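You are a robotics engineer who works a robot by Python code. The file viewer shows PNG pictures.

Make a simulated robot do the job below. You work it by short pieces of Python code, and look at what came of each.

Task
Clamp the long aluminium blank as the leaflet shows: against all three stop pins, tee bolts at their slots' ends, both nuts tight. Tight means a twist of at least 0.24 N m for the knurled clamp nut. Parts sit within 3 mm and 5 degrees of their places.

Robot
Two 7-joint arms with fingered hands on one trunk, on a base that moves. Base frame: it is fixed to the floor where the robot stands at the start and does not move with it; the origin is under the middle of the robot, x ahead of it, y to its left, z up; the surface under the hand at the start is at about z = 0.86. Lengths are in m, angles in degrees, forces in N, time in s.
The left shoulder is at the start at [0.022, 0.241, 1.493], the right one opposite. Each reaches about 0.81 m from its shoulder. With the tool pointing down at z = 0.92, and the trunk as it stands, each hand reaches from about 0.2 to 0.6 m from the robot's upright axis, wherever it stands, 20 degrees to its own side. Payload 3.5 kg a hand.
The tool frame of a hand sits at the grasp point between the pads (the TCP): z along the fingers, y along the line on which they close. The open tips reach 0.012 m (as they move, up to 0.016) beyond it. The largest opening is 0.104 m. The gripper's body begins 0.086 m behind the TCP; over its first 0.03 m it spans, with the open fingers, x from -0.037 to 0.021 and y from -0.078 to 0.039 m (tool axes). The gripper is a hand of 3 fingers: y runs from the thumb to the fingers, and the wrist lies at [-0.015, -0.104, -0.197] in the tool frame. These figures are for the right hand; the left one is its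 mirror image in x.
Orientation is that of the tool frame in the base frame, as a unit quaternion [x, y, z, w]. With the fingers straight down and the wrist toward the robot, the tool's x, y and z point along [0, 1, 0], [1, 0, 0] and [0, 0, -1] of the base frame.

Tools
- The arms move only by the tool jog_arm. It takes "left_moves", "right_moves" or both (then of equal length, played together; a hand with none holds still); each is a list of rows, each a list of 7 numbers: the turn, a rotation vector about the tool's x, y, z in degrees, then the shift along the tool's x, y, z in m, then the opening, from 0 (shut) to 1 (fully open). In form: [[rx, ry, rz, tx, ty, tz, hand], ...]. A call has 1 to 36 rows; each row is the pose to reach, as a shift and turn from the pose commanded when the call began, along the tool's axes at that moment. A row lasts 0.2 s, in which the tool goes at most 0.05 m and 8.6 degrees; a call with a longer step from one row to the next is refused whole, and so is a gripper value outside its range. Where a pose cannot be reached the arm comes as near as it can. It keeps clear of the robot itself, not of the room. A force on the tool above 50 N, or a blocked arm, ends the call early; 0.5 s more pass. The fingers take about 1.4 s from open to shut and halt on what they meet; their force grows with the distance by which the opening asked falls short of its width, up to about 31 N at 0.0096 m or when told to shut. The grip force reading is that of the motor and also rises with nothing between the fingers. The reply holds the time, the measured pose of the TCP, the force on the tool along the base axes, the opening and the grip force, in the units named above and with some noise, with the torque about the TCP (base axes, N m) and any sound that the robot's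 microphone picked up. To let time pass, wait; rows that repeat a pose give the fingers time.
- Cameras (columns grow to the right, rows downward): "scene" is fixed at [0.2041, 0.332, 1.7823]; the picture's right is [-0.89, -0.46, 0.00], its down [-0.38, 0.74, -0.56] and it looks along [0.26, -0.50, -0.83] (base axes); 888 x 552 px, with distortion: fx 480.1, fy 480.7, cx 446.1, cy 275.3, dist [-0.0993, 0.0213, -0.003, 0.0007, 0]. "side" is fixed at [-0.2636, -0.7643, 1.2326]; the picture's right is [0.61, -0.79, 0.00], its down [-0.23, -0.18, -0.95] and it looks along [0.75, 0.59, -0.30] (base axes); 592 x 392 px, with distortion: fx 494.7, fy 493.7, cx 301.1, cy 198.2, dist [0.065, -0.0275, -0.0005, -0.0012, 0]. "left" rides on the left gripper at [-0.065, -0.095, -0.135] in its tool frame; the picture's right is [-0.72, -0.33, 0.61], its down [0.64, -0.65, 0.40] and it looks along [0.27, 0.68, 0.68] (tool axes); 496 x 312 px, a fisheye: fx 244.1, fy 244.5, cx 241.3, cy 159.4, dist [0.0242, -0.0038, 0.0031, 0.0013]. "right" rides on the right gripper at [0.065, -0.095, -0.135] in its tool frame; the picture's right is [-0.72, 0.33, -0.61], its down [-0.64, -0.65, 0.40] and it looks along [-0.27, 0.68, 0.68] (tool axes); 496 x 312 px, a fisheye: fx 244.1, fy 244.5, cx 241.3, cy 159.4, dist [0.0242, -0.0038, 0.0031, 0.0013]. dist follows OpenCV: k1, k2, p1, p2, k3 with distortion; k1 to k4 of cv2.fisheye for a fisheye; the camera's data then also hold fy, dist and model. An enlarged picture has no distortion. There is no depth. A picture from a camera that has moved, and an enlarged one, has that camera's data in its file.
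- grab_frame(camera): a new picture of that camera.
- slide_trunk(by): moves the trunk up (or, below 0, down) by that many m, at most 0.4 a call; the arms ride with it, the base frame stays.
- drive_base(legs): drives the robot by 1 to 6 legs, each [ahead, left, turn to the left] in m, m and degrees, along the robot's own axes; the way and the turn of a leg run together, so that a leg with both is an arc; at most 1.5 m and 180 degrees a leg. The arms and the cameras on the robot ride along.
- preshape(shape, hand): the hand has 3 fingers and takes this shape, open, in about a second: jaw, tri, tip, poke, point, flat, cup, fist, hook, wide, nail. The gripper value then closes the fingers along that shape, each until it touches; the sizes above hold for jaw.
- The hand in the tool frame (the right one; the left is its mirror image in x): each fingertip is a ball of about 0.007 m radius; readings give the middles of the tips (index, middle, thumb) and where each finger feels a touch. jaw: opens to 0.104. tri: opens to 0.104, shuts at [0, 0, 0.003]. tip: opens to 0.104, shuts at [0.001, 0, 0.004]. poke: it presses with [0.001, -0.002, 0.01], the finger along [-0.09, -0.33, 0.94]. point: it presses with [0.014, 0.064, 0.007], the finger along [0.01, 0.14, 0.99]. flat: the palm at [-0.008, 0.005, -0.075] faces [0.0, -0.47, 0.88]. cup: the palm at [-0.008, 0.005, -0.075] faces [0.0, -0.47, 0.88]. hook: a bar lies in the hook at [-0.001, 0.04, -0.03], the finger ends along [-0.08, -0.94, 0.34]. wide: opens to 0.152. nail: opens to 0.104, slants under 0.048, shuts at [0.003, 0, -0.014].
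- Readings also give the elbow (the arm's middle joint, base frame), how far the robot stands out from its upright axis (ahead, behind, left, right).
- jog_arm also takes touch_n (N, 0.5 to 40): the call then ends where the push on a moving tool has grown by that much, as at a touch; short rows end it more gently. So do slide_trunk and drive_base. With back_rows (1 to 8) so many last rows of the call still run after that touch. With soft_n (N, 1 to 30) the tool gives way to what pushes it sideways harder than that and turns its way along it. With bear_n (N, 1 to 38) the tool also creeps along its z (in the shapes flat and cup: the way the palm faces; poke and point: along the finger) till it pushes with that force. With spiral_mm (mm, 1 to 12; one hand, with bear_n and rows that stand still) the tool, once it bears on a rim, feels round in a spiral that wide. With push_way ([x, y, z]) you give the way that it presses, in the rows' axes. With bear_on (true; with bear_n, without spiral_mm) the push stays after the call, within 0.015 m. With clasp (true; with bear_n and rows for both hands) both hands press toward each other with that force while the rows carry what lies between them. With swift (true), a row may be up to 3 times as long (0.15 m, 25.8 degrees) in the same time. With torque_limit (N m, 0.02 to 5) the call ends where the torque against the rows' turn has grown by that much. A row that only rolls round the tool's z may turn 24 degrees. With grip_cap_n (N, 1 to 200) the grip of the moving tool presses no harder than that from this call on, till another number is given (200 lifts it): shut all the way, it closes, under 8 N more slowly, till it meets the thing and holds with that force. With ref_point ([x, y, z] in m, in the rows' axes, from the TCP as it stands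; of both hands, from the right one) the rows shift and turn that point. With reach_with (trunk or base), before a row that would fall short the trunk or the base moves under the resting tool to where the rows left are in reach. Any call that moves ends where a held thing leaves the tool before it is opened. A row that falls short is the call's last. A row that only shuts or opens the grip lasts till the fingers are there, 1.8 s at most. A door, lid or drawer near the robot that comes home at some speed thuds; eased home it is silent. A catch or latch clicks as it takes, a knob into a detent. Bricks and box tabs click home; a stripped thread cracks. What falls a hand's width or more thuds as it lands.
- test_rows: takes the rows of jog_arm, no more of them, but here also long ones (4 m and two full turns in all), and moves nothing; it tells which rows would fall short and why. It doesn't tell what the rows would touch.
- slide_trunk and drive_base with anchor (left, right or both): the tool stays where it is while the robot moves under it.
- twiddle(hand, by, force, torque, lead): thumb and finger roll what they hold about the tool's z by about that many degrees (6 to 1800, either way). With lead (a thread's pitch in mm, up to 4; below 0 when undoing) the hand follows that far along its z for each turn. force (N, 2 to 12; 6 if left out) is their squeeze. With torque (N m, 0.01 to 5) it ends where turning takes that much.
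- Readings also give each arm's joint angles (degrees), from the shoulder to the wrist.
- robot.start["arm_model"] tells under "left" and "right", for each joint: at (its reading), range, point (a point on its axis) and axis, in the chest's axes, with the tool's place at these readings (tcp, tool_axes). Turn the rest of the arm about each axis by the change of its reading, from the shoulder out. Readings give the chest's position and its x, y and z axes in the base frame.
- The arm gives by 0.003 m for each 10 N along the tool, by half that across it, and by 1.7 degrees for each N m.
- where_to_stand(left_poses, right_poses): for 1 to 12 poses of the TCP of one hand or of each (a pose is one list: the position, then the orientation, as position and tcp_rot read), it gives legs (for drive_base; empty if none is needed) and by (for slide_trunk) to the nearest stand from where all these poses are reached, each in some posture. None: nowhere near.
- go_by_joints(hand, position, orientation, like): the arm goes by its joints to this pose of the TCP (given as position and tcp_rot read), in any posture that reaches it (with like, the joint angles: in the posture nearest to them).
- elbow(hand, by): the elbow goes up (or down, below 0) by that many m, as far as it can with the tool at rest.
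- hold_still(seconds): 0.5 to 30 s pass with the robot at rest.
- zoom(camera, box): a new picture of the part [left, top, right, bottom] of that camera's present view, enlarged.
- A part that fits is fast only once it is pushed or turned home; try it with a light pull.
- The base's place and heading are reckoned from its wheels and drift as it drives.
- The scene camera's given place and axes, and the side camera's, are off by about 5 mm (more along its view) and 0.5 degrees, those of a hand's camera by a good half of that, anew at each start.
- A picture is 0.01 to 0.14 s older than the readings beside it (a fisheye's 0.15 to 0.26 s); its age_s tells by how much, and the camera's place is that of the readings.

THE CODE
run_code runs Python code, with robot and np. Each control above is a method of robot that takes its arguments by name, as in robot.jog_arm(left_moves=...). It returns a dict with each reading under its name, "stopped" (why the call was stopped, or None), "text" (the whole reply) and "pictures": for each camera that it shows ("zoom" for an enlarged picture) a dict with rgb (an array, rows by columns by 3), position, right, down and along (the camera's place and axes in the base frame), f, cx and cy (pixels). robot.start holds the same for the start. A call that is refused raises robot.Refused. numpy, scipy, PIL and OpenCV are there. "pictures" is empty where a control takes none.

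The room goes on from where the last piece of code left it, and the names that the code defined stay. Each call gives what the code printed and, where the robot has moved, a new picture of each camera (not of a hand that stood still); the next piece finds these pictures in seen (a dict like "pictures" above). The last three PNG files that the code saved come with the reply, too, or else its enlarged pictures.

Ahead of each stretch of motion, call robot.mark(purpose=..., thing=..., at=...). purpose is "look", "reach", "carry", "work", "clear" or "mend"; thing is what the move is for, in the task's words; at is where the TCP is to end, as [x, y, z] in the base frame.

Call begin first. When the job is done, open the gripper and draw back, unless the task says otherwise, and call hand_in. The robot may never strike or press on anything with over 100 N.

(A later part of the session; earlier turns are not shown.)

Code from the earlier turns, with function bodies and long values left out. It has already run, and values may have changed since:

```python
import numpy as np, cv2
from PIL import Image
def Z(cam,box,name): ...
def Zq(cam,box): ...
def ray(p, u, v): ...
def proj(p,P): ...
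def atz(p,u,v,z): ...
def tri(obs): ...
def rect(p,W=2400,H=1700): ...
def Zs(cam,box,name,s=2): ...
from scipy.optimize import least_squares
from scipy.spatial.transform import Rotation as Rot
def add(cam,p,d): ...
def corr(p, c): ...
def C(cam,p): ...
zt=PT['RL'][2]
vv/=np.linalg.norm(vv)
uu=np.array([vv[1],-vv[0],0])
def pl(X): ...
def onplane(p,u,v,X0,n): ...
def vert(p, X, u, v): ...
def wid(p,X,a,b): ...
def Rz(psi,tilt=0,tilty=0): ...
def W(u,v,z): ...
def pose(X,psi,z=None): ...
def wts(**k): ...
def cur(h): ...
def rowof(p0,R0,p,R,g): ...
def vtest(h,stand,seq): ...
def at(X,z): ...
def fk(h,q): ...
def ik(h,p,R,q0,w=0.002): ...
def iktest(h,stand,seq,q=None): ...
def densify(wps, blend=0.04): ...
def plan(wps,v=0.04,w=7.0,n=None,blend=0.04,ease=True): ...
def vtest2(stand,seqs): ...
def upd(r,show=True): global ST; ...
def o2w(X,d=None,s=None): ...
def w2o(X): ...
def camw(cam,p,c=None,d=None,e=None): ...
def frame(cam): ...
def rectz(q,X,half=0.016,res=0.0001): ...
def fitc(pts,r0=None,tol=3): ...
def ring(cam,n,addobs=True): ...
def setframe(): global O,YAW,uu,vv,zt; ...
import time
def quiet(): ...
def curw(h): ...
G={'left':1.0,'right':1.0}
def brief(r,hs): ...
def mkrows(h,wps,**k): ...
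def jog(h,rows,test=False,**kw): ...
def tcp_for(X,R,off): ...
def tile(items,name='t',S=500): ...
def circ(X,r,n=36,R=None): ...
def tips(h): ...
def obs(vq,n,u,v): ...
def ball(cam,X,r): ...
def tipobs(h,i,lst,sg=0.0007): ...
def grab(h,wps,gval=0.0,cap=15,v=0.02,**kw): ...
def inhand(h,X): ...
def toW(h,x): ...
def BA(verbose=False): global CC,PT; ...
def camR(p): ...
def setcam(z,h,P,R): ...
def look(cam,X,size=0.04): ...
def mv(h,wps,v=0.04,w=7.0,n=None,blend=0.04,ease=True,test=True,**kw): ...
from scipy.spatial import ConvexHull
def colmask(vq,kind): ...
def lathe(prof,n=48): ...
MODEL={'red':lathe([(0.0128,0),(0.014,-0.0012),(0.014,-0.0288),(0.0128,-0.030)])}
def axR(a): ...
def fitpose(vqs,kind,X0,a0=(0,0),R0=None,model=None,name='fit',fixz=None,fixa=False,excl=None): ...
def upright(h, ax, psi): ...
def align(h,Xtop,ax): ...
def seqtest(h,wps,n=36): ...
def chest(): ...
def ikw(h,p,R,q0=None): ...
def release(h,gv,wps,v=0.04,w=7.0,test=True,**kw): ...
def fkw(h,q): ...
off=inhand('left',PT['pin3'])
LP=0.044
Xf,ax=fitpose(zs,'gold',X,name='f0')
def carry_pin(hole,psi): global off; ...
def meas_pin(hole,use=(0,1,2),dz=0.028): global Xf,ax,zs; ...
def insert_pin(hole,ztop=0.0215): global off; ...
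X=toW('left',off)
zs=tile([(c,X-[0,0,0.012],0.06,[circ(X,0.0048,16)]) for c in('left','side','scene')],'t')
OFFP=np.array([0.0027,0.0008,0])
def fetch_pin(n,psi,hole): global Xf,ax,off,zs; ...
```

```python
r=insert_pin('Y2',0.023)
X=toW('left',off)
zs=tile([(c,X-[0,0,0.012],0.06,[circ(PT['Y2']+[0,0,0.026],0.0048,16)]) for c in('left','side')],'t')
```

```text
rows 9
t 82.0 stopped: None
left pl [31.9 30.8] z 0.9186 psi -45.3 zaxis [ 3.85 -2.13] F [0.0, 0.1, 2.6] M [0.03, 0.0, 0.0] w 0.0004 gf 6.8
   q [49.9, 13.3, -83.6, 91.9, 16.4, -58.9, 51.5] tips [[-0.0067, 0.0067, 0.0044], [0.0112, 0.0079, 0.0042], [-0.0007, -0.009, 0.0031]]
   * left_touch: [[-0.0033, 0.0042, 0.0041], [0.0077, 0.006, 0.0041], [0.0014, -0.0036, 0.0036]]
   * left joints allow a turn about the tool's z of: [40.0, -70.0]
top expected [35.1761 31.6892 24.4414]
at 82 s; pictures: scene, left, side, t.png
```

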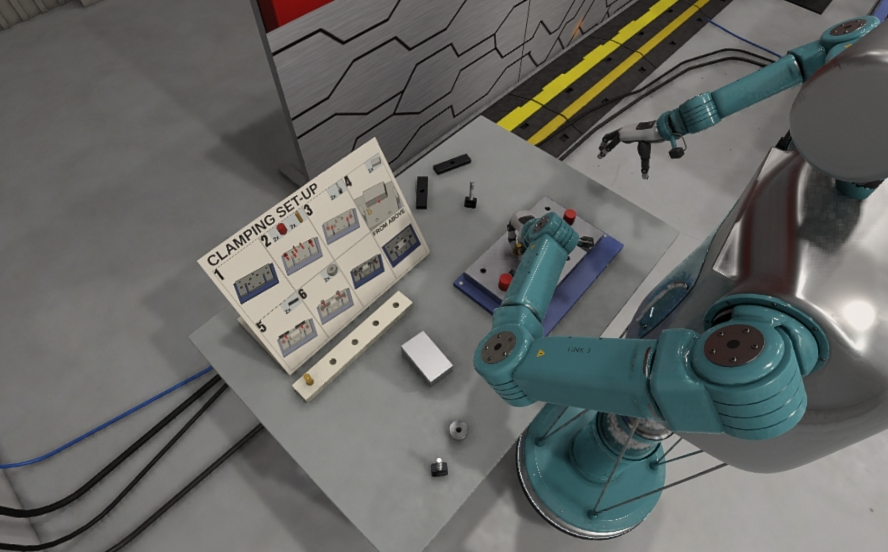

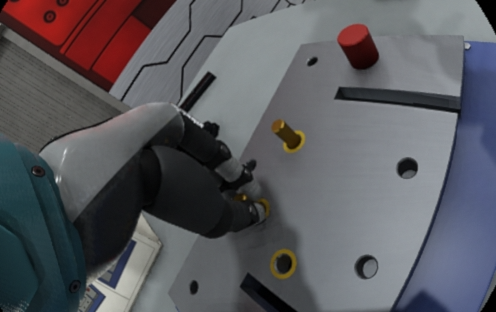

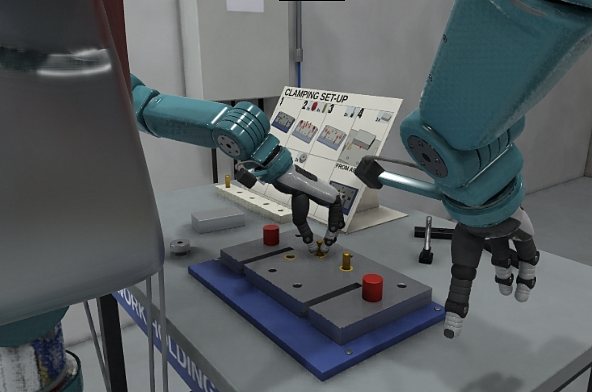

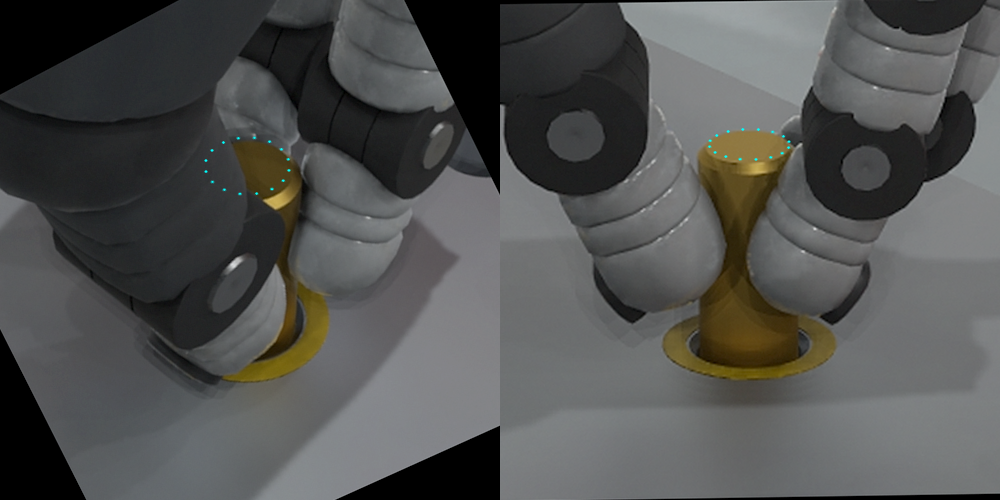

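```python
def fetch_pin(n,psi,hole,cap=5):
    global off,Xf,ax,zs
    p0,R0=curw('left');R=Rz(psi);g=tcp_for(at(PT[n],PT[n][2]-0.0055),R,OFFP)
    robot.mark(purpose='clear',thing='stop pin',at=w2o(at(p0,0.965)).tolist())
    jog('left',[[0,0,0,0,0,0,0.26]])
    robot.mark(purpose='reach',thing='stop pin',at=w2o(g).tolist())
    rows=mkrows('left',[(at(p0,0.972),R0,0.26,(0.025,0.08)),(at(g,0.972),R,0.26,(0.1,0.035)),(at(g,0.915),R,0.26,0),(g,R,0.26)],v=0.042)
    r=jog('left',rows,True)
    e=(curw('left')[0]-g)*1000;print('err',e.round(1))
    if np.abs(e).max()>2.6: return
    r=jog('left',[[0,0,0,0,0,0,0]],grip_cap_n=cap)
    off=inhand('left',PT[n]);p0,R0=curw('left')
    if r.get('left_touch') is None: return
    robot.mark(purpose='carry',thing='stop pin',at=w2o(at(PT[hole],0.92)).tolist())
    r=mv('left',[(p0+[0,0,0.019],R0,0)],v=0.008)
    X=toW('left',off)
    zs=tile([(c,X-[0,0,0.025],0.08) for c in('left','side')],'f0')
    Xf,ax=fitpose(zs,'gold',X,name='f0')
fetch_pin('pin1',-8,'Y1')
```

```text
t 87.2 stopped: None
left pl [32.1 30.3] z 0.9169 psi -45.3 zaxis [ 3.85 -2.13] F [-0.4, 0.0, -0.3] M [0.02, 0.01, 0.02] w 0.0227 gf 0.1
   q [49.7, 13.2, -83.7, 91.6, 16.3, -58.8, 51.6] tips [[-0.006, 0.019, 0.0047], [0.0107, 0.0204, 0.0039], [0.001, -0.0213, 0.0045]]
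   * left_mean force: [-0.03, 0.07, 0.42]
   * right_mean force: [-0.04, -0.04, 0.15]
   * left joints allow a turn about the tool's z of: [40.0, -70.0]
t 91.2 stopped: None
left pl [146.7 550.6] z 0.9043 psi -7.8 zaxis [-0.08  0.09] F [-0.4, -0.1, 0.1] M [-0.01, 0.01, -0.01] w 0.0227 gf 0.1
   q [55.8, 44.9, -69.2, 47.8, 71.5, -31.7, 5.5] tips [[-0.006, 0.019, 0.0047], [0.0107, 0.0204, 0.0039], [0.001, -0.0213, 0.0045]]
   * left joints allow a turn about the tool's z of: [0.0, 0.0]
err [-2.3  3.5 -1.6]
at 91 s; pictures: scene, left, side
```

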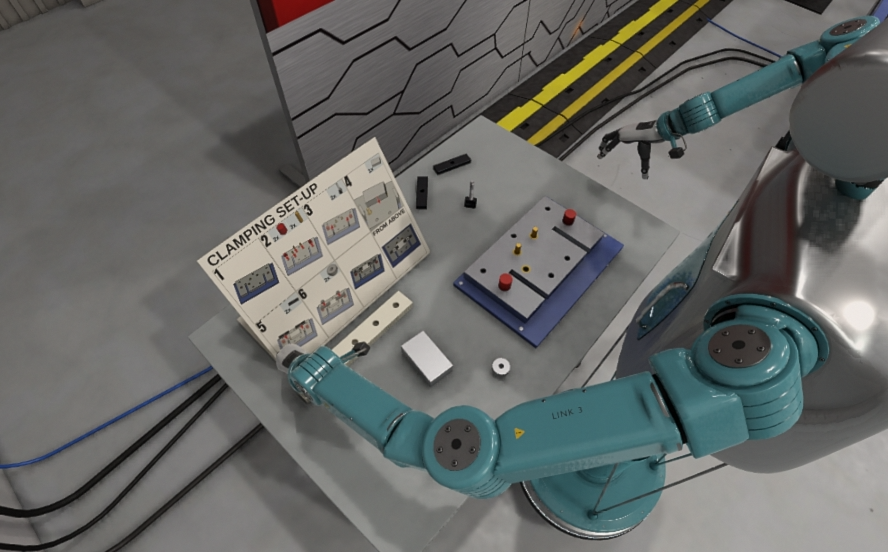

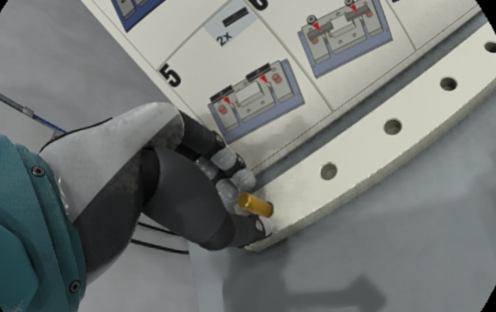

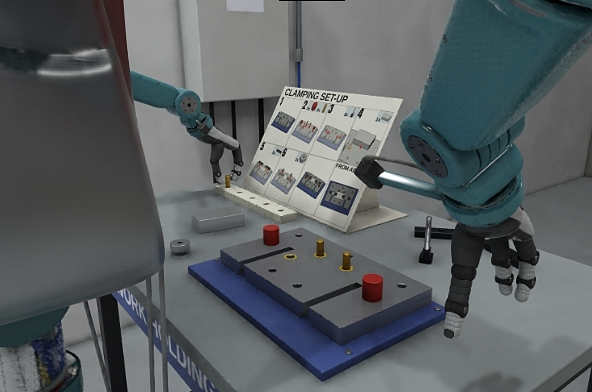

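```python
R=Rz(-8);g=tcp_for(at(PT['pin1'],PT['pin1'][2]-0.0055),R,OFFP)
r=mv('left',[(g,R,0.26)],n=2)
e=(curw('left')[0]-g)*1000;print('err',e.round(1))
if np.abs(e).max()<2.2:
    r=jog('left',[[0,0,0,0,0,0,0]],grip_cap_n=5)
    off=inhand('left',PT['pin1']);p0,R0=curw('left')
    robot.mark(purpose='carry',thing='stop pin',at=w2o(at(PT['Y1'],0.92)).tolist())
    r=mv('left',[(p0+[0,0,0.019],R0,0)],v=0.008)
    X=toW('left',off)
    zs=tile([(c,X-[0,0,0.025],0.08) for c in('left','side')],'f0')
    Xf,ax=fitpose(zs,'gold',X,name='f0')
```

```text
rows 2
t 91.9 stopped: None
left pl [149.3 547.3] z 0.9066 psi -7.8 zaxis [0.01 0.16] F [0.5, 0.5, -0.1] M [0.01, 0.02, 0.03] w 0.0227 gf 0.0
   q [56.1, 44.5, -69.3, 47.7, 70.8, -31.9, 6.1] tips [[-0.006, 0.019, 0.0047], [0.0107, 0.0204, 0.0039], [0.001, -0.0213, 0.0045]]
   * left joints allow a turn about the tool's z of: [0.0, 0.0]
err [-0.7 -0.3  0.7]
t 93.4 stopped: None
left pl [149.2 547.4] z 0.9064 psi -7.8 zaxis [0.01 0.16] F [0.3, 0.1, 1.5] M [0.03, 0.01, 0.03] w 0.0028 gf 4.0
   q [56.1, 44.5, -69.3, 47.7, 70.8, -31.9, 6.1] tips [[-0.0056, 0.0057, 0.004], [0.011, 0.0113, 0.0036], [0.0001, -0.0094, 0.0026]]
   * left_mean force: [0.06, 0.01, 0.34]
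   * left_touch: [[-0.0001, 0.0032, 0.0037], [0.0086, 0.0059, 0.0038], [0.0014, -0.005, 0.0035]]
   * right_mean force: [-0.06, 0.0, 0.01]
   * left joints allow a turn about the tool's z of: [0.0, 0.0]
rows 5
t 94.8 stopped: None
left pl [148.8 546.3] z 0.9258 psi -7.8 zaxis [0.01 0.16] F [-0.1, -0.1, -0.8] M [0.02, 0.04, -0.02] w 0.0021 gf 3.7
   q [57.2, 47.2, -69.2, 52.7, 68.4, -34.5, 9.9] tips [[-0.0056, 0.0057, 0.004], [0.011, 0.0113, 0.0036], [0.0002, -0.0104, 0.0028]]
   * left_touch: [[-0.0013, 0.0043, 0.0042], [0.0079, 0.0066, 0.0041], [0.002, -0.004, 0.0043]]
   * left joints allow a turn about the tool's z of: [0.0, 0.0]
fit top [151.93 552.74  29.41] shift [ 2.8   2.71 -1.13] tilt(u,v) [1.57 3.88] inl 0.27
at 95 s; pictures: scene, left, side, f0.png
```

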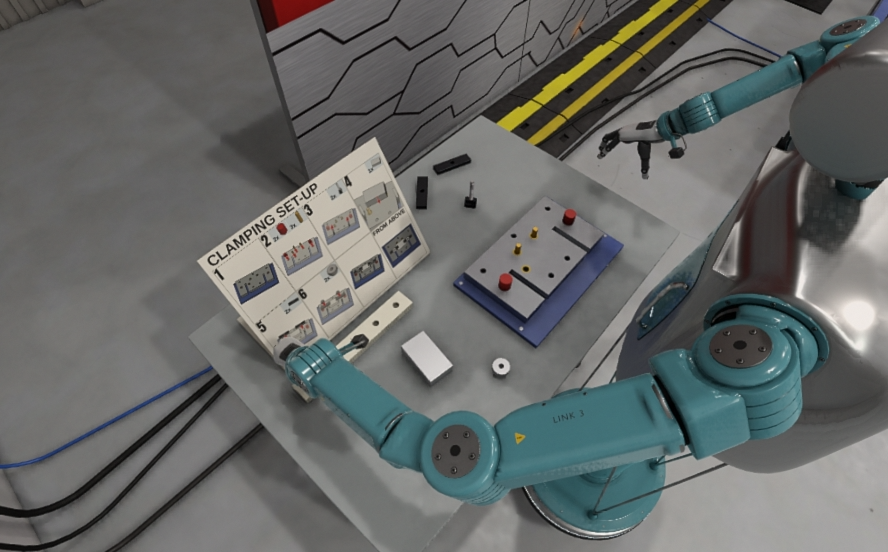

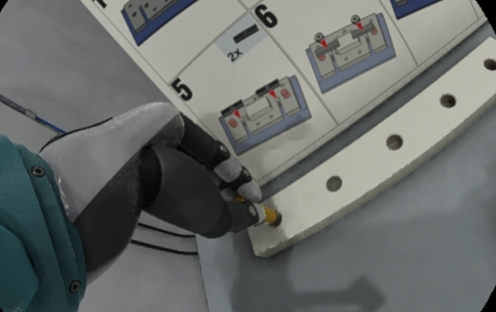

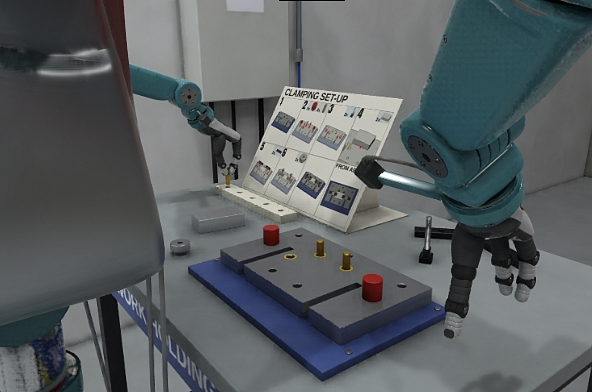

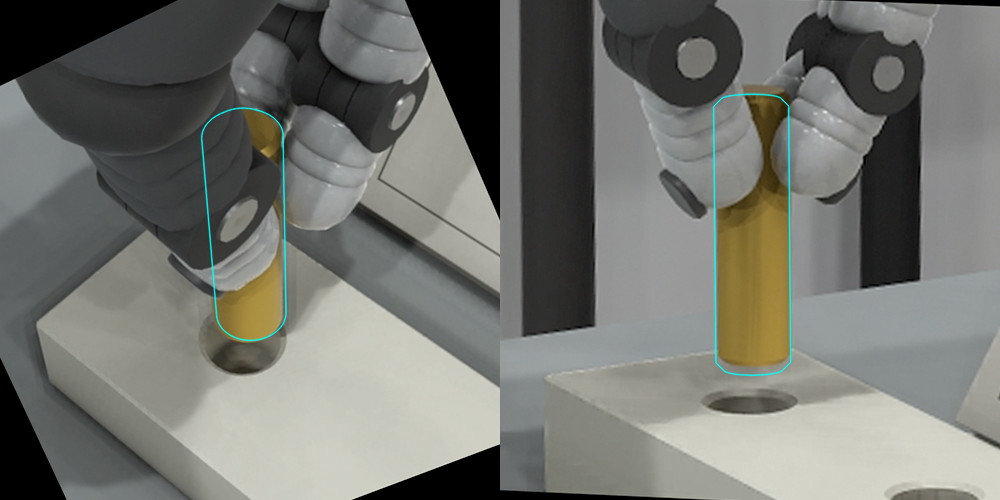

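```python
Xf,ax=fitpose(zs,'gold',Xf+[0.0005,0.001,0.0016],a0=(3,4),name='f0')
carry_pin('Y1',-45);meas_pin('Y1')
```

```text
fit top [151.94 552.74  29.41] shift [-0.5  -0.99 -1.6 ] tilt(u,v) [1.58 3.9 ] inl 0.27
rows 18
t 98.8 stopped: None
left pl [-15.4  52.4] z 0.9455 psi -45.1 zaxis [4.12 0.84] F [0.2, -0.9, -1.1] M [-0.07, 0.02, -0.01] w 0.0 gf 4.9
   q [50.8, 18.5, -85.7, 107.0, 15.8, -70.7, 55.3] tips [[-0.0056, 0.0057, 0.004], [0.0117, 0.0099, 0.0036], [-0.0002, -0.0079, 0.003]]
   * left_touch: [[-0.0022, 0.005, 0.0041], [0.0076, 0.0069, 0.004], [0.0025, -0.003, 0.0033]]
   * left joints allow a turn about the tool's z of: [170.0, -70.0]
fit top [-7.64 51.91 40.16] shift [ 0.62 -3.88 -9.45] tilt(u,v) [  3.03 -11.12] inl 0.12
end [-9.9627 60.4427 -2.9387] hole [-8.04   56.3654  0.0353]
at 99 s; pictures: scene, left, side, f0.png, fit.png
```

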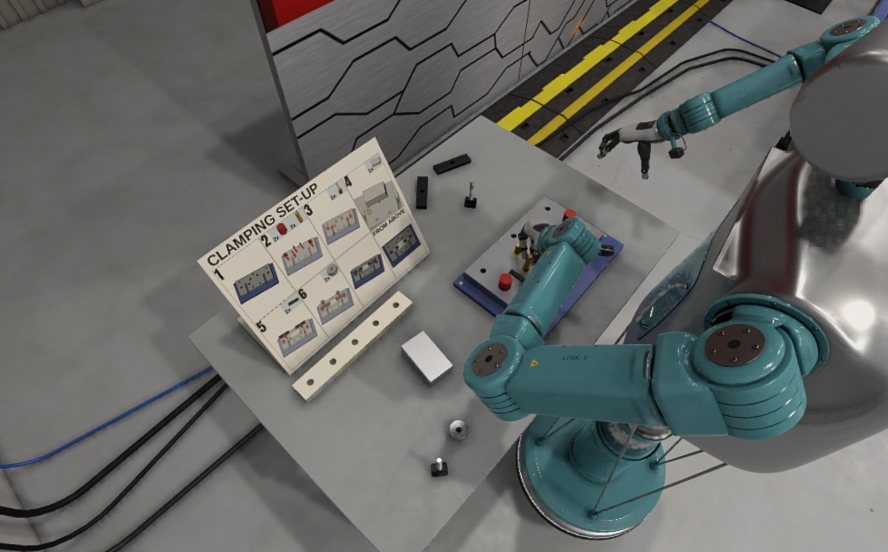

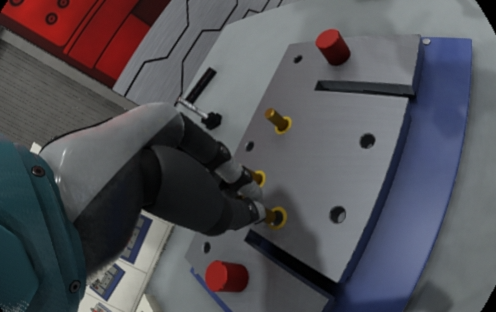

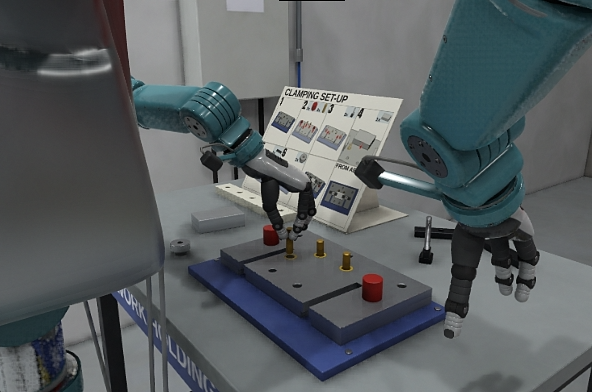

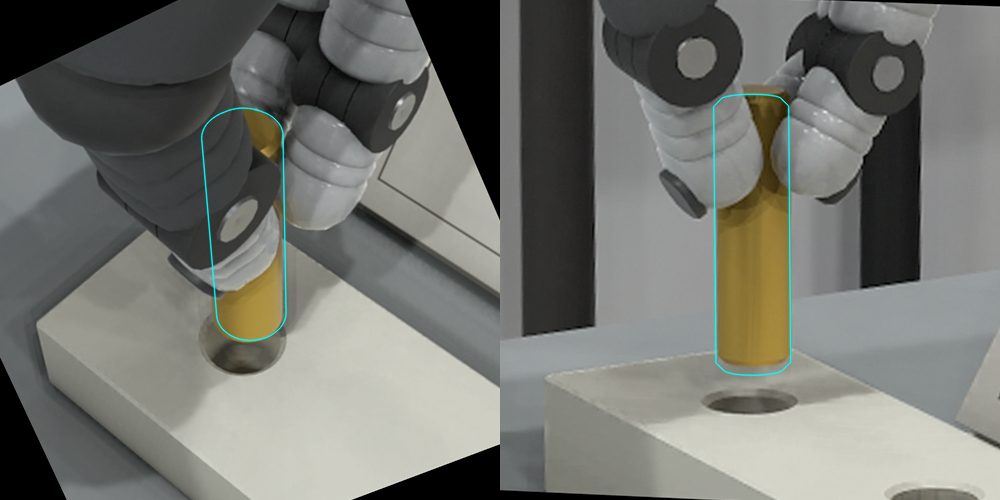

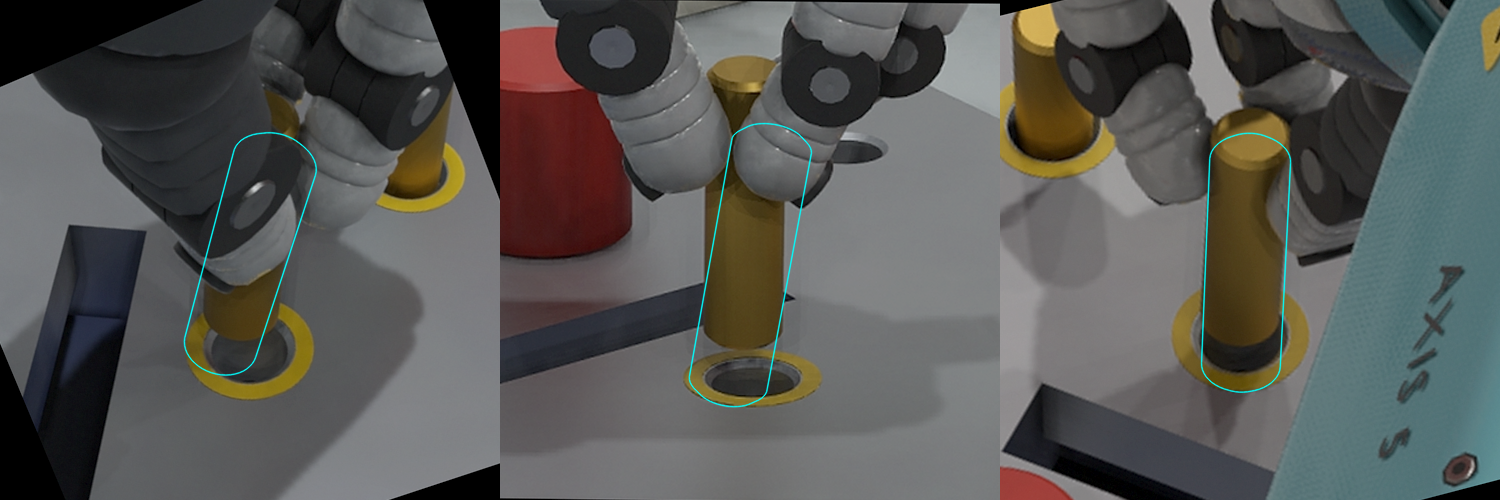

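```python
Xt,r1=tri([(zs[1],246,69),(zs[2],251,138)]);Xb,r2=tri([(zs[1],243,335),(zs[2],243,316)])
print(pl(Xt),r1,pl(Xb),r2,np.linalg.norm(Xt-Xb))
a=(Xt-Xb)/np.linalg.norm(Xt-Xb)
_ls=least_squares
def fitpose2(vqs,kind,X0,a,name='fit',model=None,gate=1.0):
    M=MODEL[model or kind];data=[];R0,_=Rot.align_vectors([a],[[0,0,1.]])
    def verts(x): return X0+x[:3]/1000+(axR(np.radians(x[3:]))*R0).apply(M)
    for vq in vqs:
        cs_=[c[:,0] for c in cv2.findContours(colmask(vq,kind),cv2.RETR_LIST,cv2.CHAIN_APPROX_NONE)[0] if len(c)>40]
        pts=np.concatenate(cs_).astype(float)[::2];s=np.linalg.norm(X0-vq['position'])/vq['f']*1000
        e=ConvexHull(proj(vq,verts(np.zeros(5)))).equations;d=(pts@e[:,:2].T+e[:,2]).max(1)*s
        data.append((vq,pts[np.abs(d)<gate],s))
    def f(x):
        V=verts(x);o=[]
        for vq,pts,s in data:
            e=ConvexHull(proj(vq,V)).equations;o.append(((pts@e[:,:2].T+e[:,2]).max(1)+0.5)*s)
        return np.concatenate(o)
    x=_ls(f,np.zeros(5),loss='cauchy',f_scale=0.2).x;ims=[]
    for vq,pts,s in data:
        im=vq['rgb'].copy();uv=proj(vq,verts(x));hv=uv[ConvexHull(uv).vertices]
        cv2.polylines(im,[(hv*16).astype(np.int32)],True,(0,255,255),1,cv2.LINE_AA,4);ims.append(im)
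    Image.fromarray(np.hstack(ims)).save(name+'.png')
    Xn=X0+x[:3]/1000;ax=(axR(np.radians(x[3:]))*R0).apply([0,0,1.]);print('top',pl(Xn).round(2),'tilt',np.degrees([ax@uu,ax@vv]).round(2));return Xn,ax
Xf,ax=fitpose2(zs[1:],'gold',Xt,a);print('end',pl(Xf-LP*ax),pl(PT['Y1']))
```

```text
[-9.63   56.0225 50.3994] [0.0001 0.0001] [-9.044  57.4516  6.8751] [0. 0.] 0.04355165815068659
top [-9.62 55.24 50.53] tilt [-0.95 -3.77]
end [-8.8888 58.1379  6.6287] [-8.04   56.3654  0.0353]
at 99 s; pictures: fit.png
```

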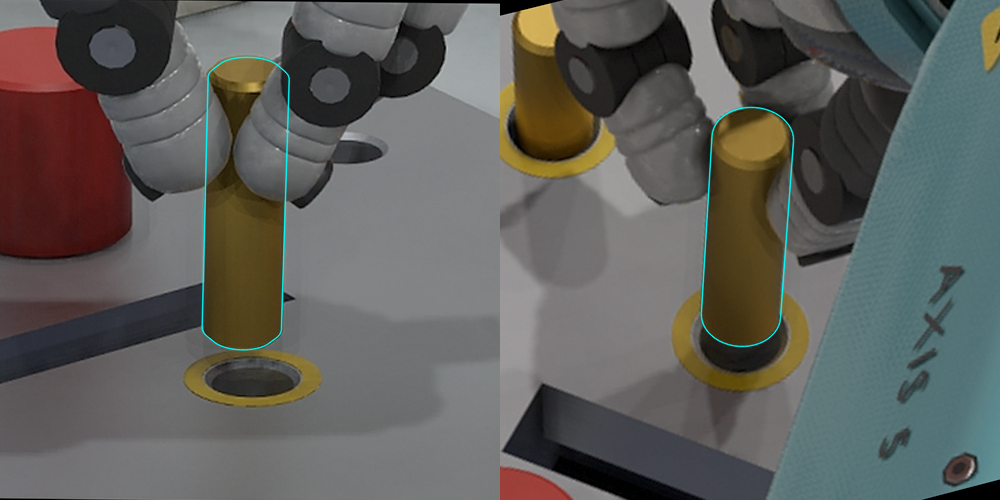

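```python
Xf=(Xf+Xt)/2;ax=(ax+a)/np.linalg.norm(ax+a)
r=insert_pin('Y1',0.023)
X=toW('left',off)
zs=tile([(c,X-[0,0,0.012],0.07,[circ(PT['Y1']+[0,0,0.026],0.0048,16)]) for c in('left','side','scene')],'t')
```

```text
rows 9
t 101.2 stopped: stopped in row 9 (left hand): the force on the tool changed by as much as was asked; the commanded pose now lies on the row's line, as far along as the tool got
left pl [-12.7  53.3] z 0.9218 psi -45.0 zaxis [ 2.61 -1.52] F [0.1, 0.5, 1.0] M [0.02, 0.03, -0.01] w 0.0 gf 5.1
   q [48.0, 19.5, -85.5, 103.4, 14.4, -64.0, 55.4] tips [[-0.0056, 0.0057, 0.004], [0.0095, 0.0102, 0.0046], [-0.0009, -0.0093, 0.0039]]
   * left_touch: [[-0.0018, 0.0045, 0.0045], [0.0086, 0.0058, 0.0035], [0.0022, -0.0045, 0.0037]]
   * left joints allow a turn about the tool's z of: [50.0, -80.0]
   * stopped in row 9 (left hand): the force on the tool changed by as much as was asked; the commanded pose now lies on the row's line, as far along as the tool got
top expected [-6.8919 56.7818 26.52  ]
at 101 s; pictures: scene, left, side, t.png
```

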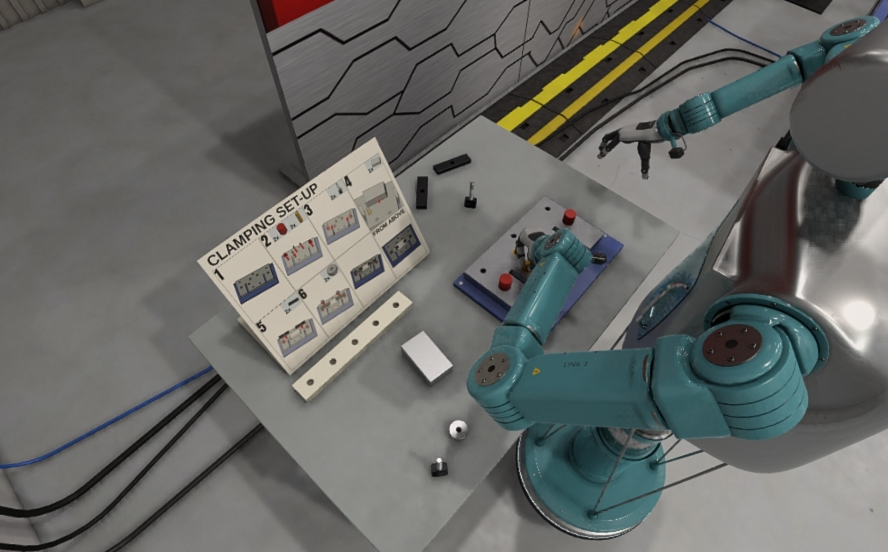

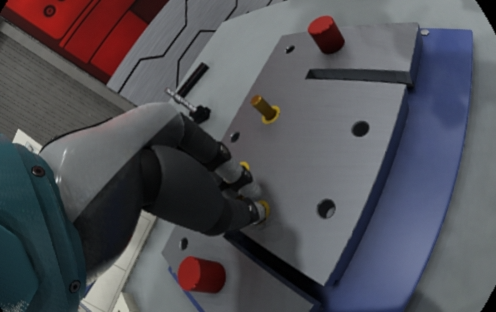

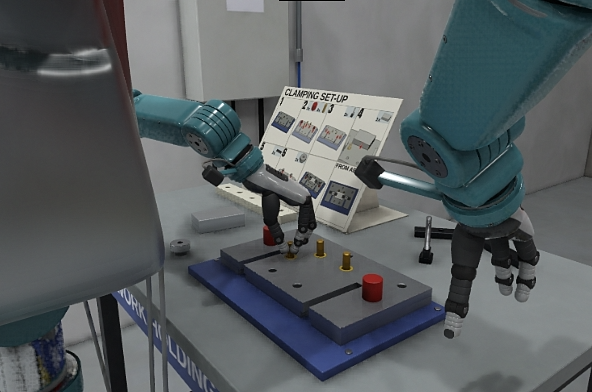

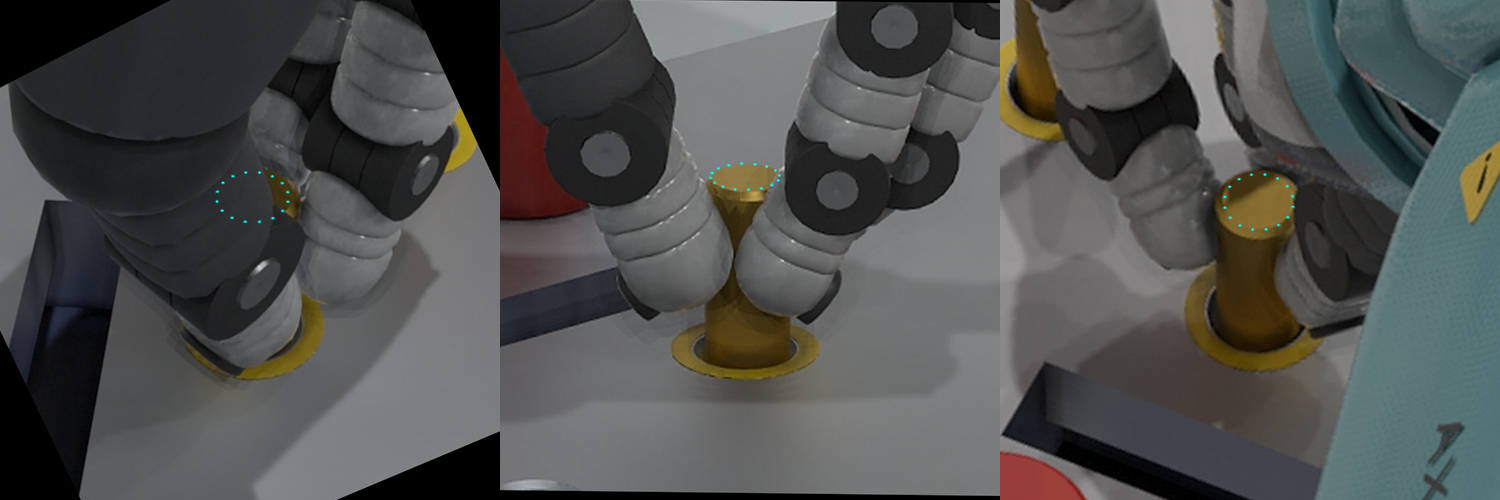

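```python
print(pl(PT['boltL']),pl(PT['boltR']),pl(PT['sLeL']),pl(PT['sLeR']))
p0,R0=curw('left');zb=zt-0.025
for ps in(-15,-30,-40,-50,-60):
    Ra,Rb=Rz(ps+49),Rz(ps);B=PT['boltL']
    print(ps,seqtest('left',[(at(p0,0.97),R0),(at(B,0.985),Ra),(at(B,0.902),Ra),(at(B,0.95),Ra),(W(-112,84,0.95),Rb),(W(-112,84,0.916),Rb),(W(0,84,0.916),Rb),(W(0,84,0.98),Rb)]))
for ps in(-15,-5,5):
    Ra,Rb=Rz(ps+34),Rz(ps);B=PT['boltR'];p1,R1=curw('right')
    print('R',ps,seqtest('right',[(at(B,0.985),Ra),(at(B,0.902),Ra),(at(B,0.95),Ra),(W(100,-200,0.95),Rb),(W(-112,-190,0.95),Rb),(W(-112,-84,0.935),Rb),(W(-112,-84,0.916),Rb),(W(-60,-84,0.916),Rb)]))
quiet()
```

```text
[-149.6233  497.7654   44.1442] [228.7981 -33.4063  44.1725] [15.217  90.8124 -0.0058] [15.1882 77.3024 -0.0485]
-15 left hand would fall short: row 29, 30, 31 (row 29: the arm would meet the robot's body; short by 0.031 m and 4.0 degrees; another posture of the arm reaches the last pose; with reach_with the robot looks for a place from which th
-30 every row is in reach
-40 every row is in reach
-50 every row is in reach
-60 every row is in reach
R -15 every row is in reach
R -5 every row is in reach
R 5 every row is in reach
at 101 s; pictures: scene, side, q.png
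```

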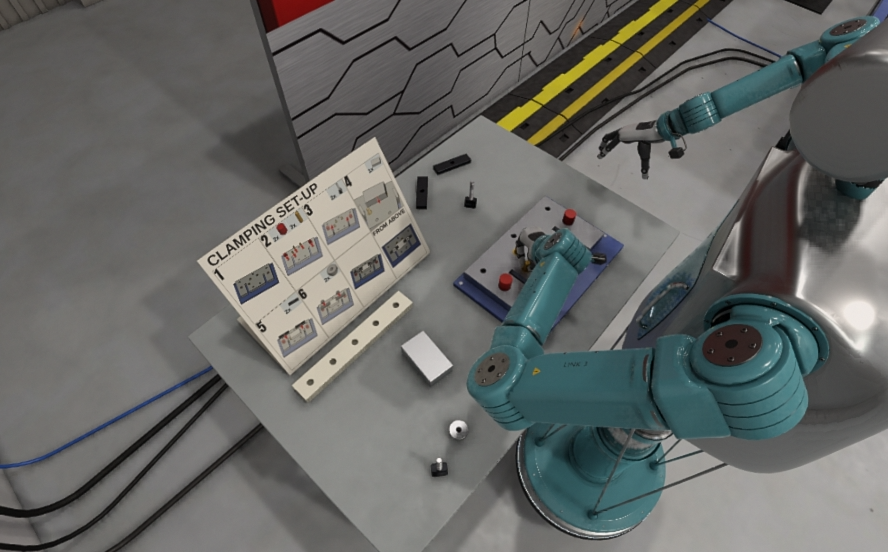

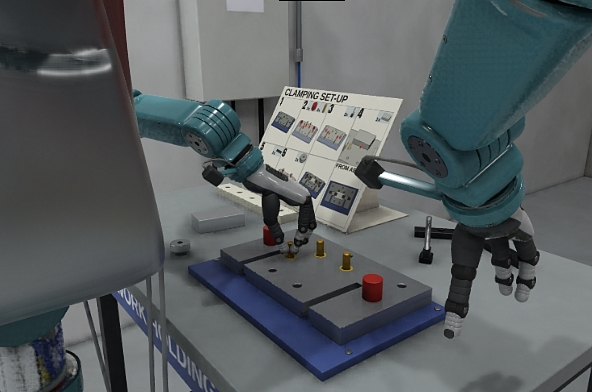

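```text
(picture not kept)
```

```python
robot.mark(purpose='clear',thing='stop pin',at=w2o(at(p0,0.965)).tolist())
jog('left',[[0,0,0,0,0,0,0.2]])
PSL=-35;YB=34.3;Ra=Rz(PSL+YB-YAW);B=PT['boltL']
robot.mark(purpose='reach',thing='tee bolt',at=w2o(at(B,0.902)).tolist())
p0,R0=curw('left')
r=mv('left',[(at(p0,0.98),R0,0.25,(0.035,0.08)),(at(B,0.98)+vv*-0.03,Ra,0.9,0.03),(at(B,0.966),Ra,1.0)],v=0.042)
r=upd(robot.preshape(shape='tip',hand='left'),False);G['left']=1.0;brief(r,['left']);time.sleep(0.5)
def boltpts(B,yaw,Rt=None,top=True):
    # B: top centre of the stud; outline points of the neck's top and the head's top and bottom
    def octo(L,Wd,z): return [[sx*a,sy*b,z] for sx,sy,o in((1,1,0),(-1,1,1),(-1,-1,0),(1,-1,1)) for a,b in (((L,Wd-.0021),(L-.0036,Wd)) if not o else ((L-.0036,Wd),(L,Wd-.0021)))]
    R=(Rot.identity() if Rt is None else Rt)*Rot.from_euler('z',yaw,degrees=True);H=HB
    return [B+R.apply(np.array(octo(.0148,.0064,-H+.0235))),B+R.apply(np.array(octo(.0148,.0113,-H+.010))),B+R.apply(np.array(octo(.0148,.0113,-H))),circ(B,0.0039,12,R)]
HB=PT['boltL'][2]-0.8603;print(HB)
zs=tile([(c,B-[0,0,0.045],0.11,boltpts(B,YB)+[[t] for t in tips('left')]) for c in('left','scene')],'t',700)
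```

```text
t 102.6 stopped: None
left pl [-13.6  54.5] z 0.9204 psi -45.0 zaxis [ 2.61 -1.52] F [-0.4, 0.0, 0.0] M [-0.01, 0.0, 0.02] w 0.021 gf 0.1
   q [47.9, 19.6, -85.5, 103.6, 14.4, -64.0, 55.5] tips [[-0.0072, 0.0181, 0.0041], [0.0115, 0.0176, 0.0044], [0.0, -0.0181, 0.0029]]
   * left_mean force: [-0.01, 0.06, 0.46]
   * right_mean force: [0.1, 0.0, -0.29]
   * left joints allow a turn about the tool's z of: [50.0, -80.0]
rows 16
t 106.3 stopped: None
left pl [-148.2  495.8] z 0.9673 psi 14.0 zaxis [-0.02  0.16] F [-0.1, -0.7, 0.5] M [0.06, 0.0, 0.01] w 0.1036 gf 0.1
   q [26.5, 95.2, -73.8, 134.4, 7.0, -53.7, 105.5] tips [[-0.0064, 0.0582, 0.0032], [0.0111, 0.059, 0.0044], [0.0001, -0.0593, 0.0025]]
   * left joints allow a turn about the tool's z of: [330.0, -100.0]
t 107.2 stopped: None
left pl [-147.7  495.5] z 0.9674 psi 14.0 zaxis [-0.02  0.16] F [-0.3, -0.6, 0.0] M [-0.01, 0.03, 0.02] w 0.0964 gf 0.1
   q [26.5, 95.2, -73.8, 134.4, 7.0, -53.9, 105.5] tips [[-0.0003, 0.0577, 0.002], [0.0091, -0.0029, -0.0415], [0.0001, -0.0593, 0.0025]]
0.0841484888012316
at 109 s; pictures: scene, left, side, t.png
```

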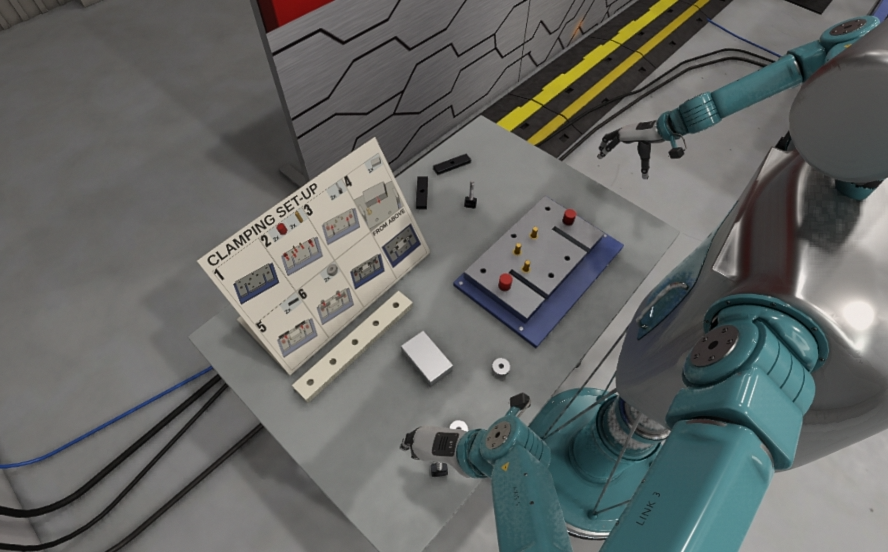

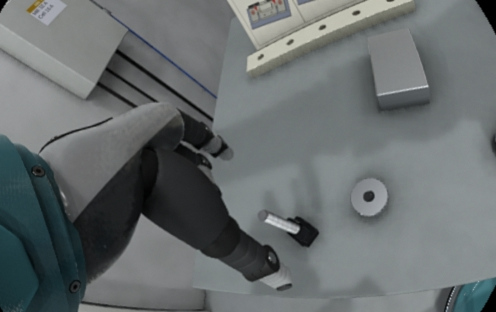

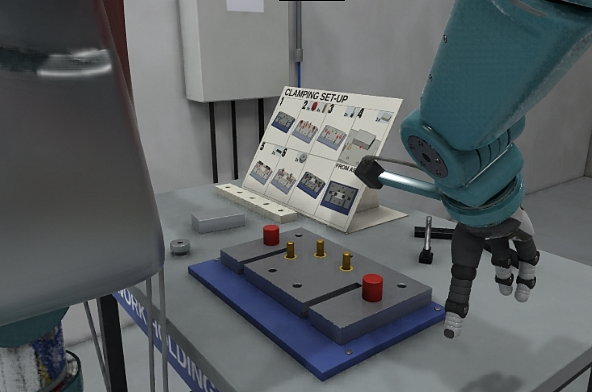

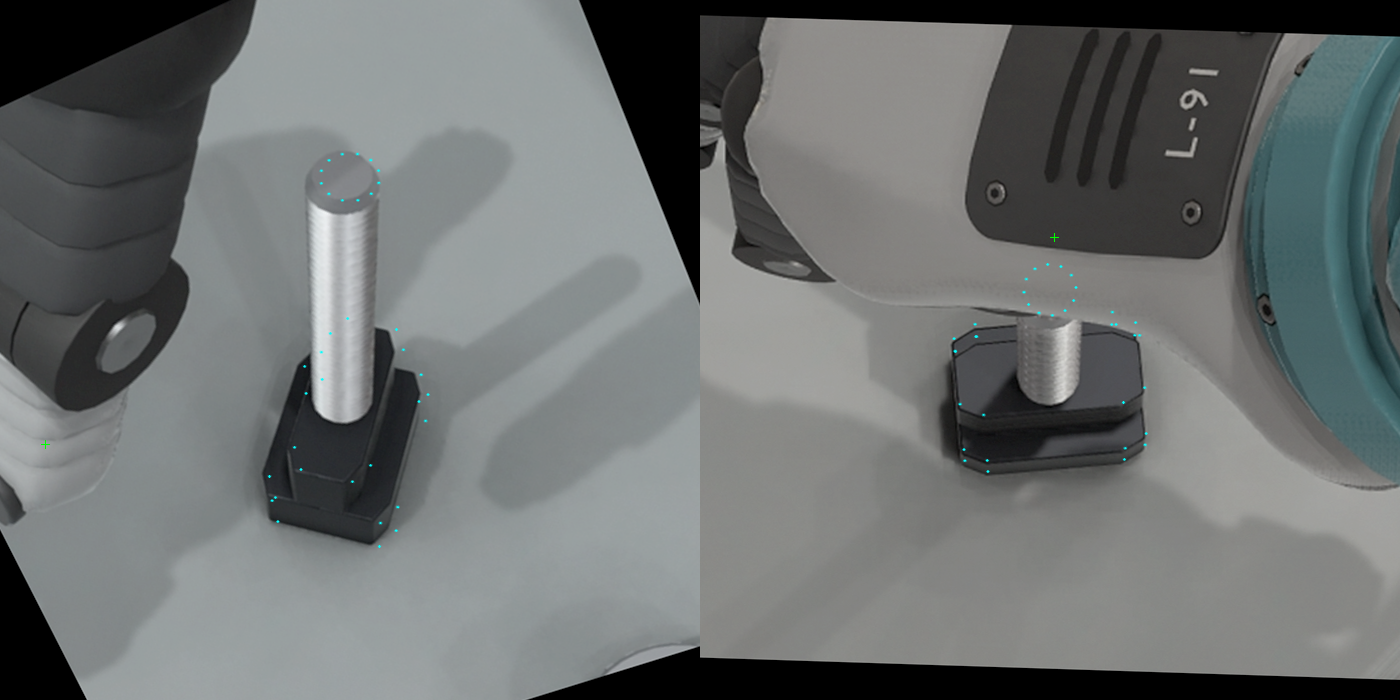

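```python
TL=-15
Ra=Rz(PSL+YB-YAW,0,TL);print(Ra.inv().apply([0,0,1.]))
PINCH=np.array([-0.0003,-0.0005,0.0035])
Bc=B+0.0009*np.array([np.cos(np.radians(134)),np.sin(np.radians(134)),0])
g=tcp_for(at(Bc,0.9025),Ra,PINCH)
p0,R0=curw('left')
print(seqtest('left',[(at(g,0.95),Ra),(g,Ra),(at(g,0.955),Ra),(W(-112,84,0.955),Rz(PSL,0,TL)),(W(-112,84,0.92),Rz(PSL,0,TL)),(W(0,84,0.92),Rz(PSL,0,TL)),(W(0,84,0.98),Rz(PSL,0,TL))]))
r=mv('left',[(at(g,0.945),Ra,0.6,0.01),(g,Ra,0.24)],v=0.02,w=6)
print('err',((curw('left')[0]-g)*1000).round(1))
zs=tile([(c,B-[0,0,0.04],0.11,boltpts(B,YB)+[[t] for t in tips('left')]) for c in('left','scene')],'t',700)
```

```text
[-0.2588  0.     -0.9659]
every row is in reach
rows 8
t 113.5 stopped: None
left pl [-149.5  499.6] z 0.9043 psi 14.0 zaxis [  3.67 -14.68] F [1.0, -0.3, -0.4] M [-0.01, -0.01, 0.0] w 0.0277 gf 3.8
   q [25.0, 91.4, -84.9, 118.5, -22.6, -32.3, 138.2] tips [[-0.0013, 0.0177, 0.0039], [0.0096, -0.0045, -0.0479], [0.0007, -0.0204, 0.0037]]
   * left joints allow a turn about the tool's z of: [20.0, -120.0]
err [ 1.  -0.2 -1.5]
at 113 s; pictures: scene, left, side, t.png
```

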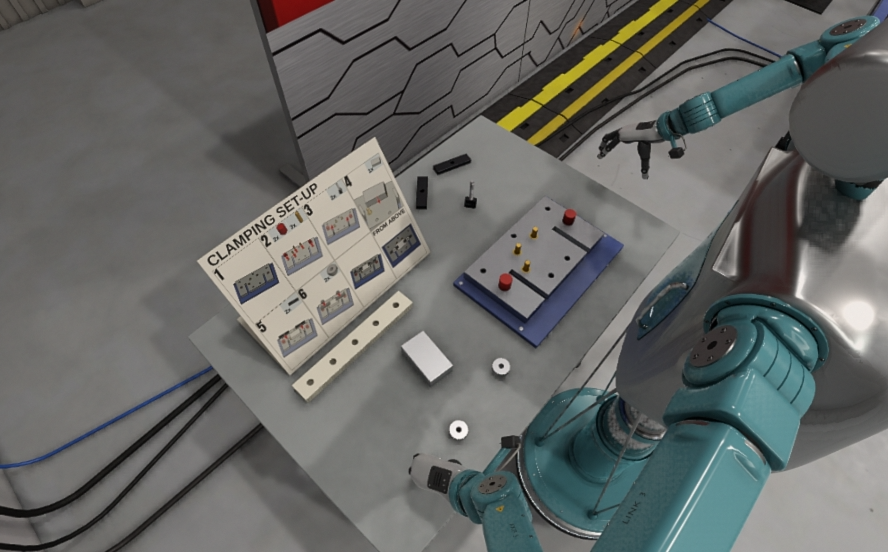

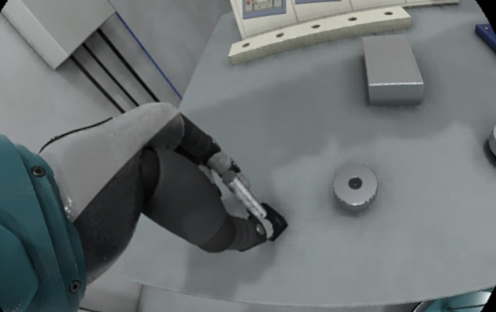

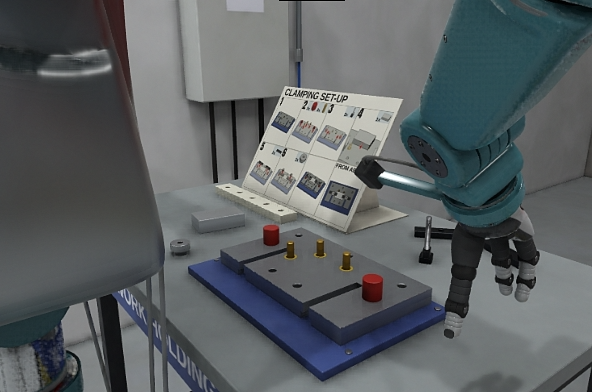

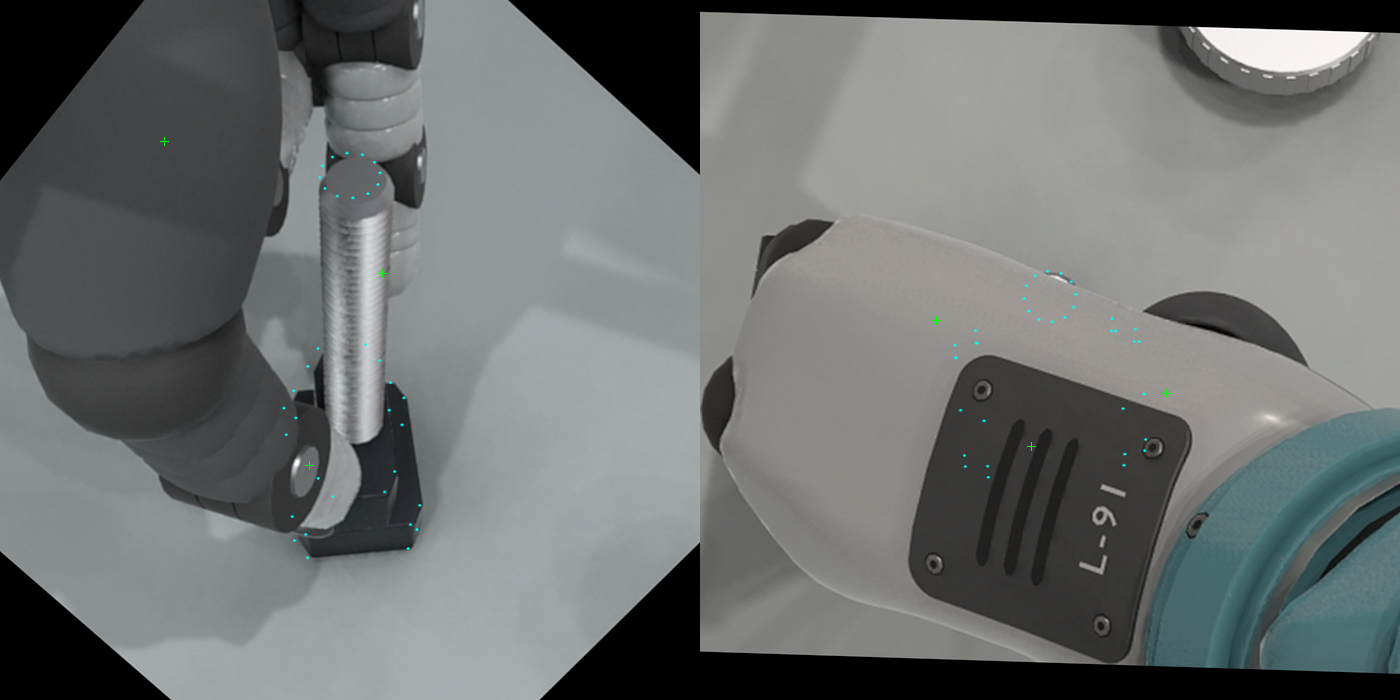

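```python
Bh=B+zs[0]['right']*0.0006
p0,R0=curw('left');s=inhand('left',at(Bh,0.901));print(s)
d=R0.apply([s[0]-PINCH[0],s[1]+0.001,0]);d[2]=0;print(d)
rows=[rowof(p0,R0,p0+d,R0,0.2),rowof(p0,R0,p0+d,R0,0.0)]
r=jog('left',rows,grip_cap_n=6)
off=inhand('left',Bh);print(inhand('left',at(Bh,0.901)))
p0,R0=curw('left');Rb_h=R0.inv()*Rot.from_euler('z',YB,degrees=True)
robot.mark(purpose='carry',thing='tee bolt',at=w2o(W(-112,84,0.92)).tolist())
r=mv('left',[(p0+[0,0,0.012],R0,0)],v=0.008)
def boltov(h): return boltpts(toW(h,off),0,curw(h)[1]*Rb_h)
zs=tile([(c,toW('left',off)-[0,0,0.04],0.11,boltov('left')) for c in('left','scene')],'t',700)
```

```text
[-0.0012 -0.0008  0.0037]
[ 0.0004 -0.0008  0.    ]
t 115.6 stopped: None
left pl [-151.4  499.8] z 0.9046 psi 14.0 zaxis [  3.67 -14.68] F [-1.1, -0.2, 0.0] M [-0.01, 0.0, -0.01] w 0.0049 gf 6.0
   q [25.1, 91.2, -84.8, 118.6, -22.3, -32.5, 137.9] tips [[-0.0007, 0.0076, 0.0035], [0.0091, -0.0025, -0.053], [0.0, -0.0115, 0.0033]]
   * left_touch: [[-0.001, 0.0029, 0.0038], -, [0.0001, -0.0057, 0.0025]]
   * left joints allow a turn about the tool's z of: [20.0, -120.0]
[-0.0022  0.0007  0.0043]
rows 4
t 116.9 stopped: None
left pl [-150.6  500.7] z 0.9174 psi 14.0 zaxis [  3.67 -14.68] F [0.8, -1.9, -1.7] M [0.0, 0.0, 0.02] w 0.0048 gf 5.8
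   q [25.4, 93.2, -84.1, 120.6, -20.4, -32.2, 136.4] tips [[-0.0007, 0.0076, 0.0035], [0.009, -0.0021, -0.0578], [0.0, -0.0115, 0.0033]]
   * left_touch: [[-0.0011, 0.0032, 0.0039], -, [0.0002, -0.006, 0.0031]]
   * left joints allow a turn about the tool's z of: [20.0, -120.0]
at 117 s; pictures: scene, left, side, t.png
```

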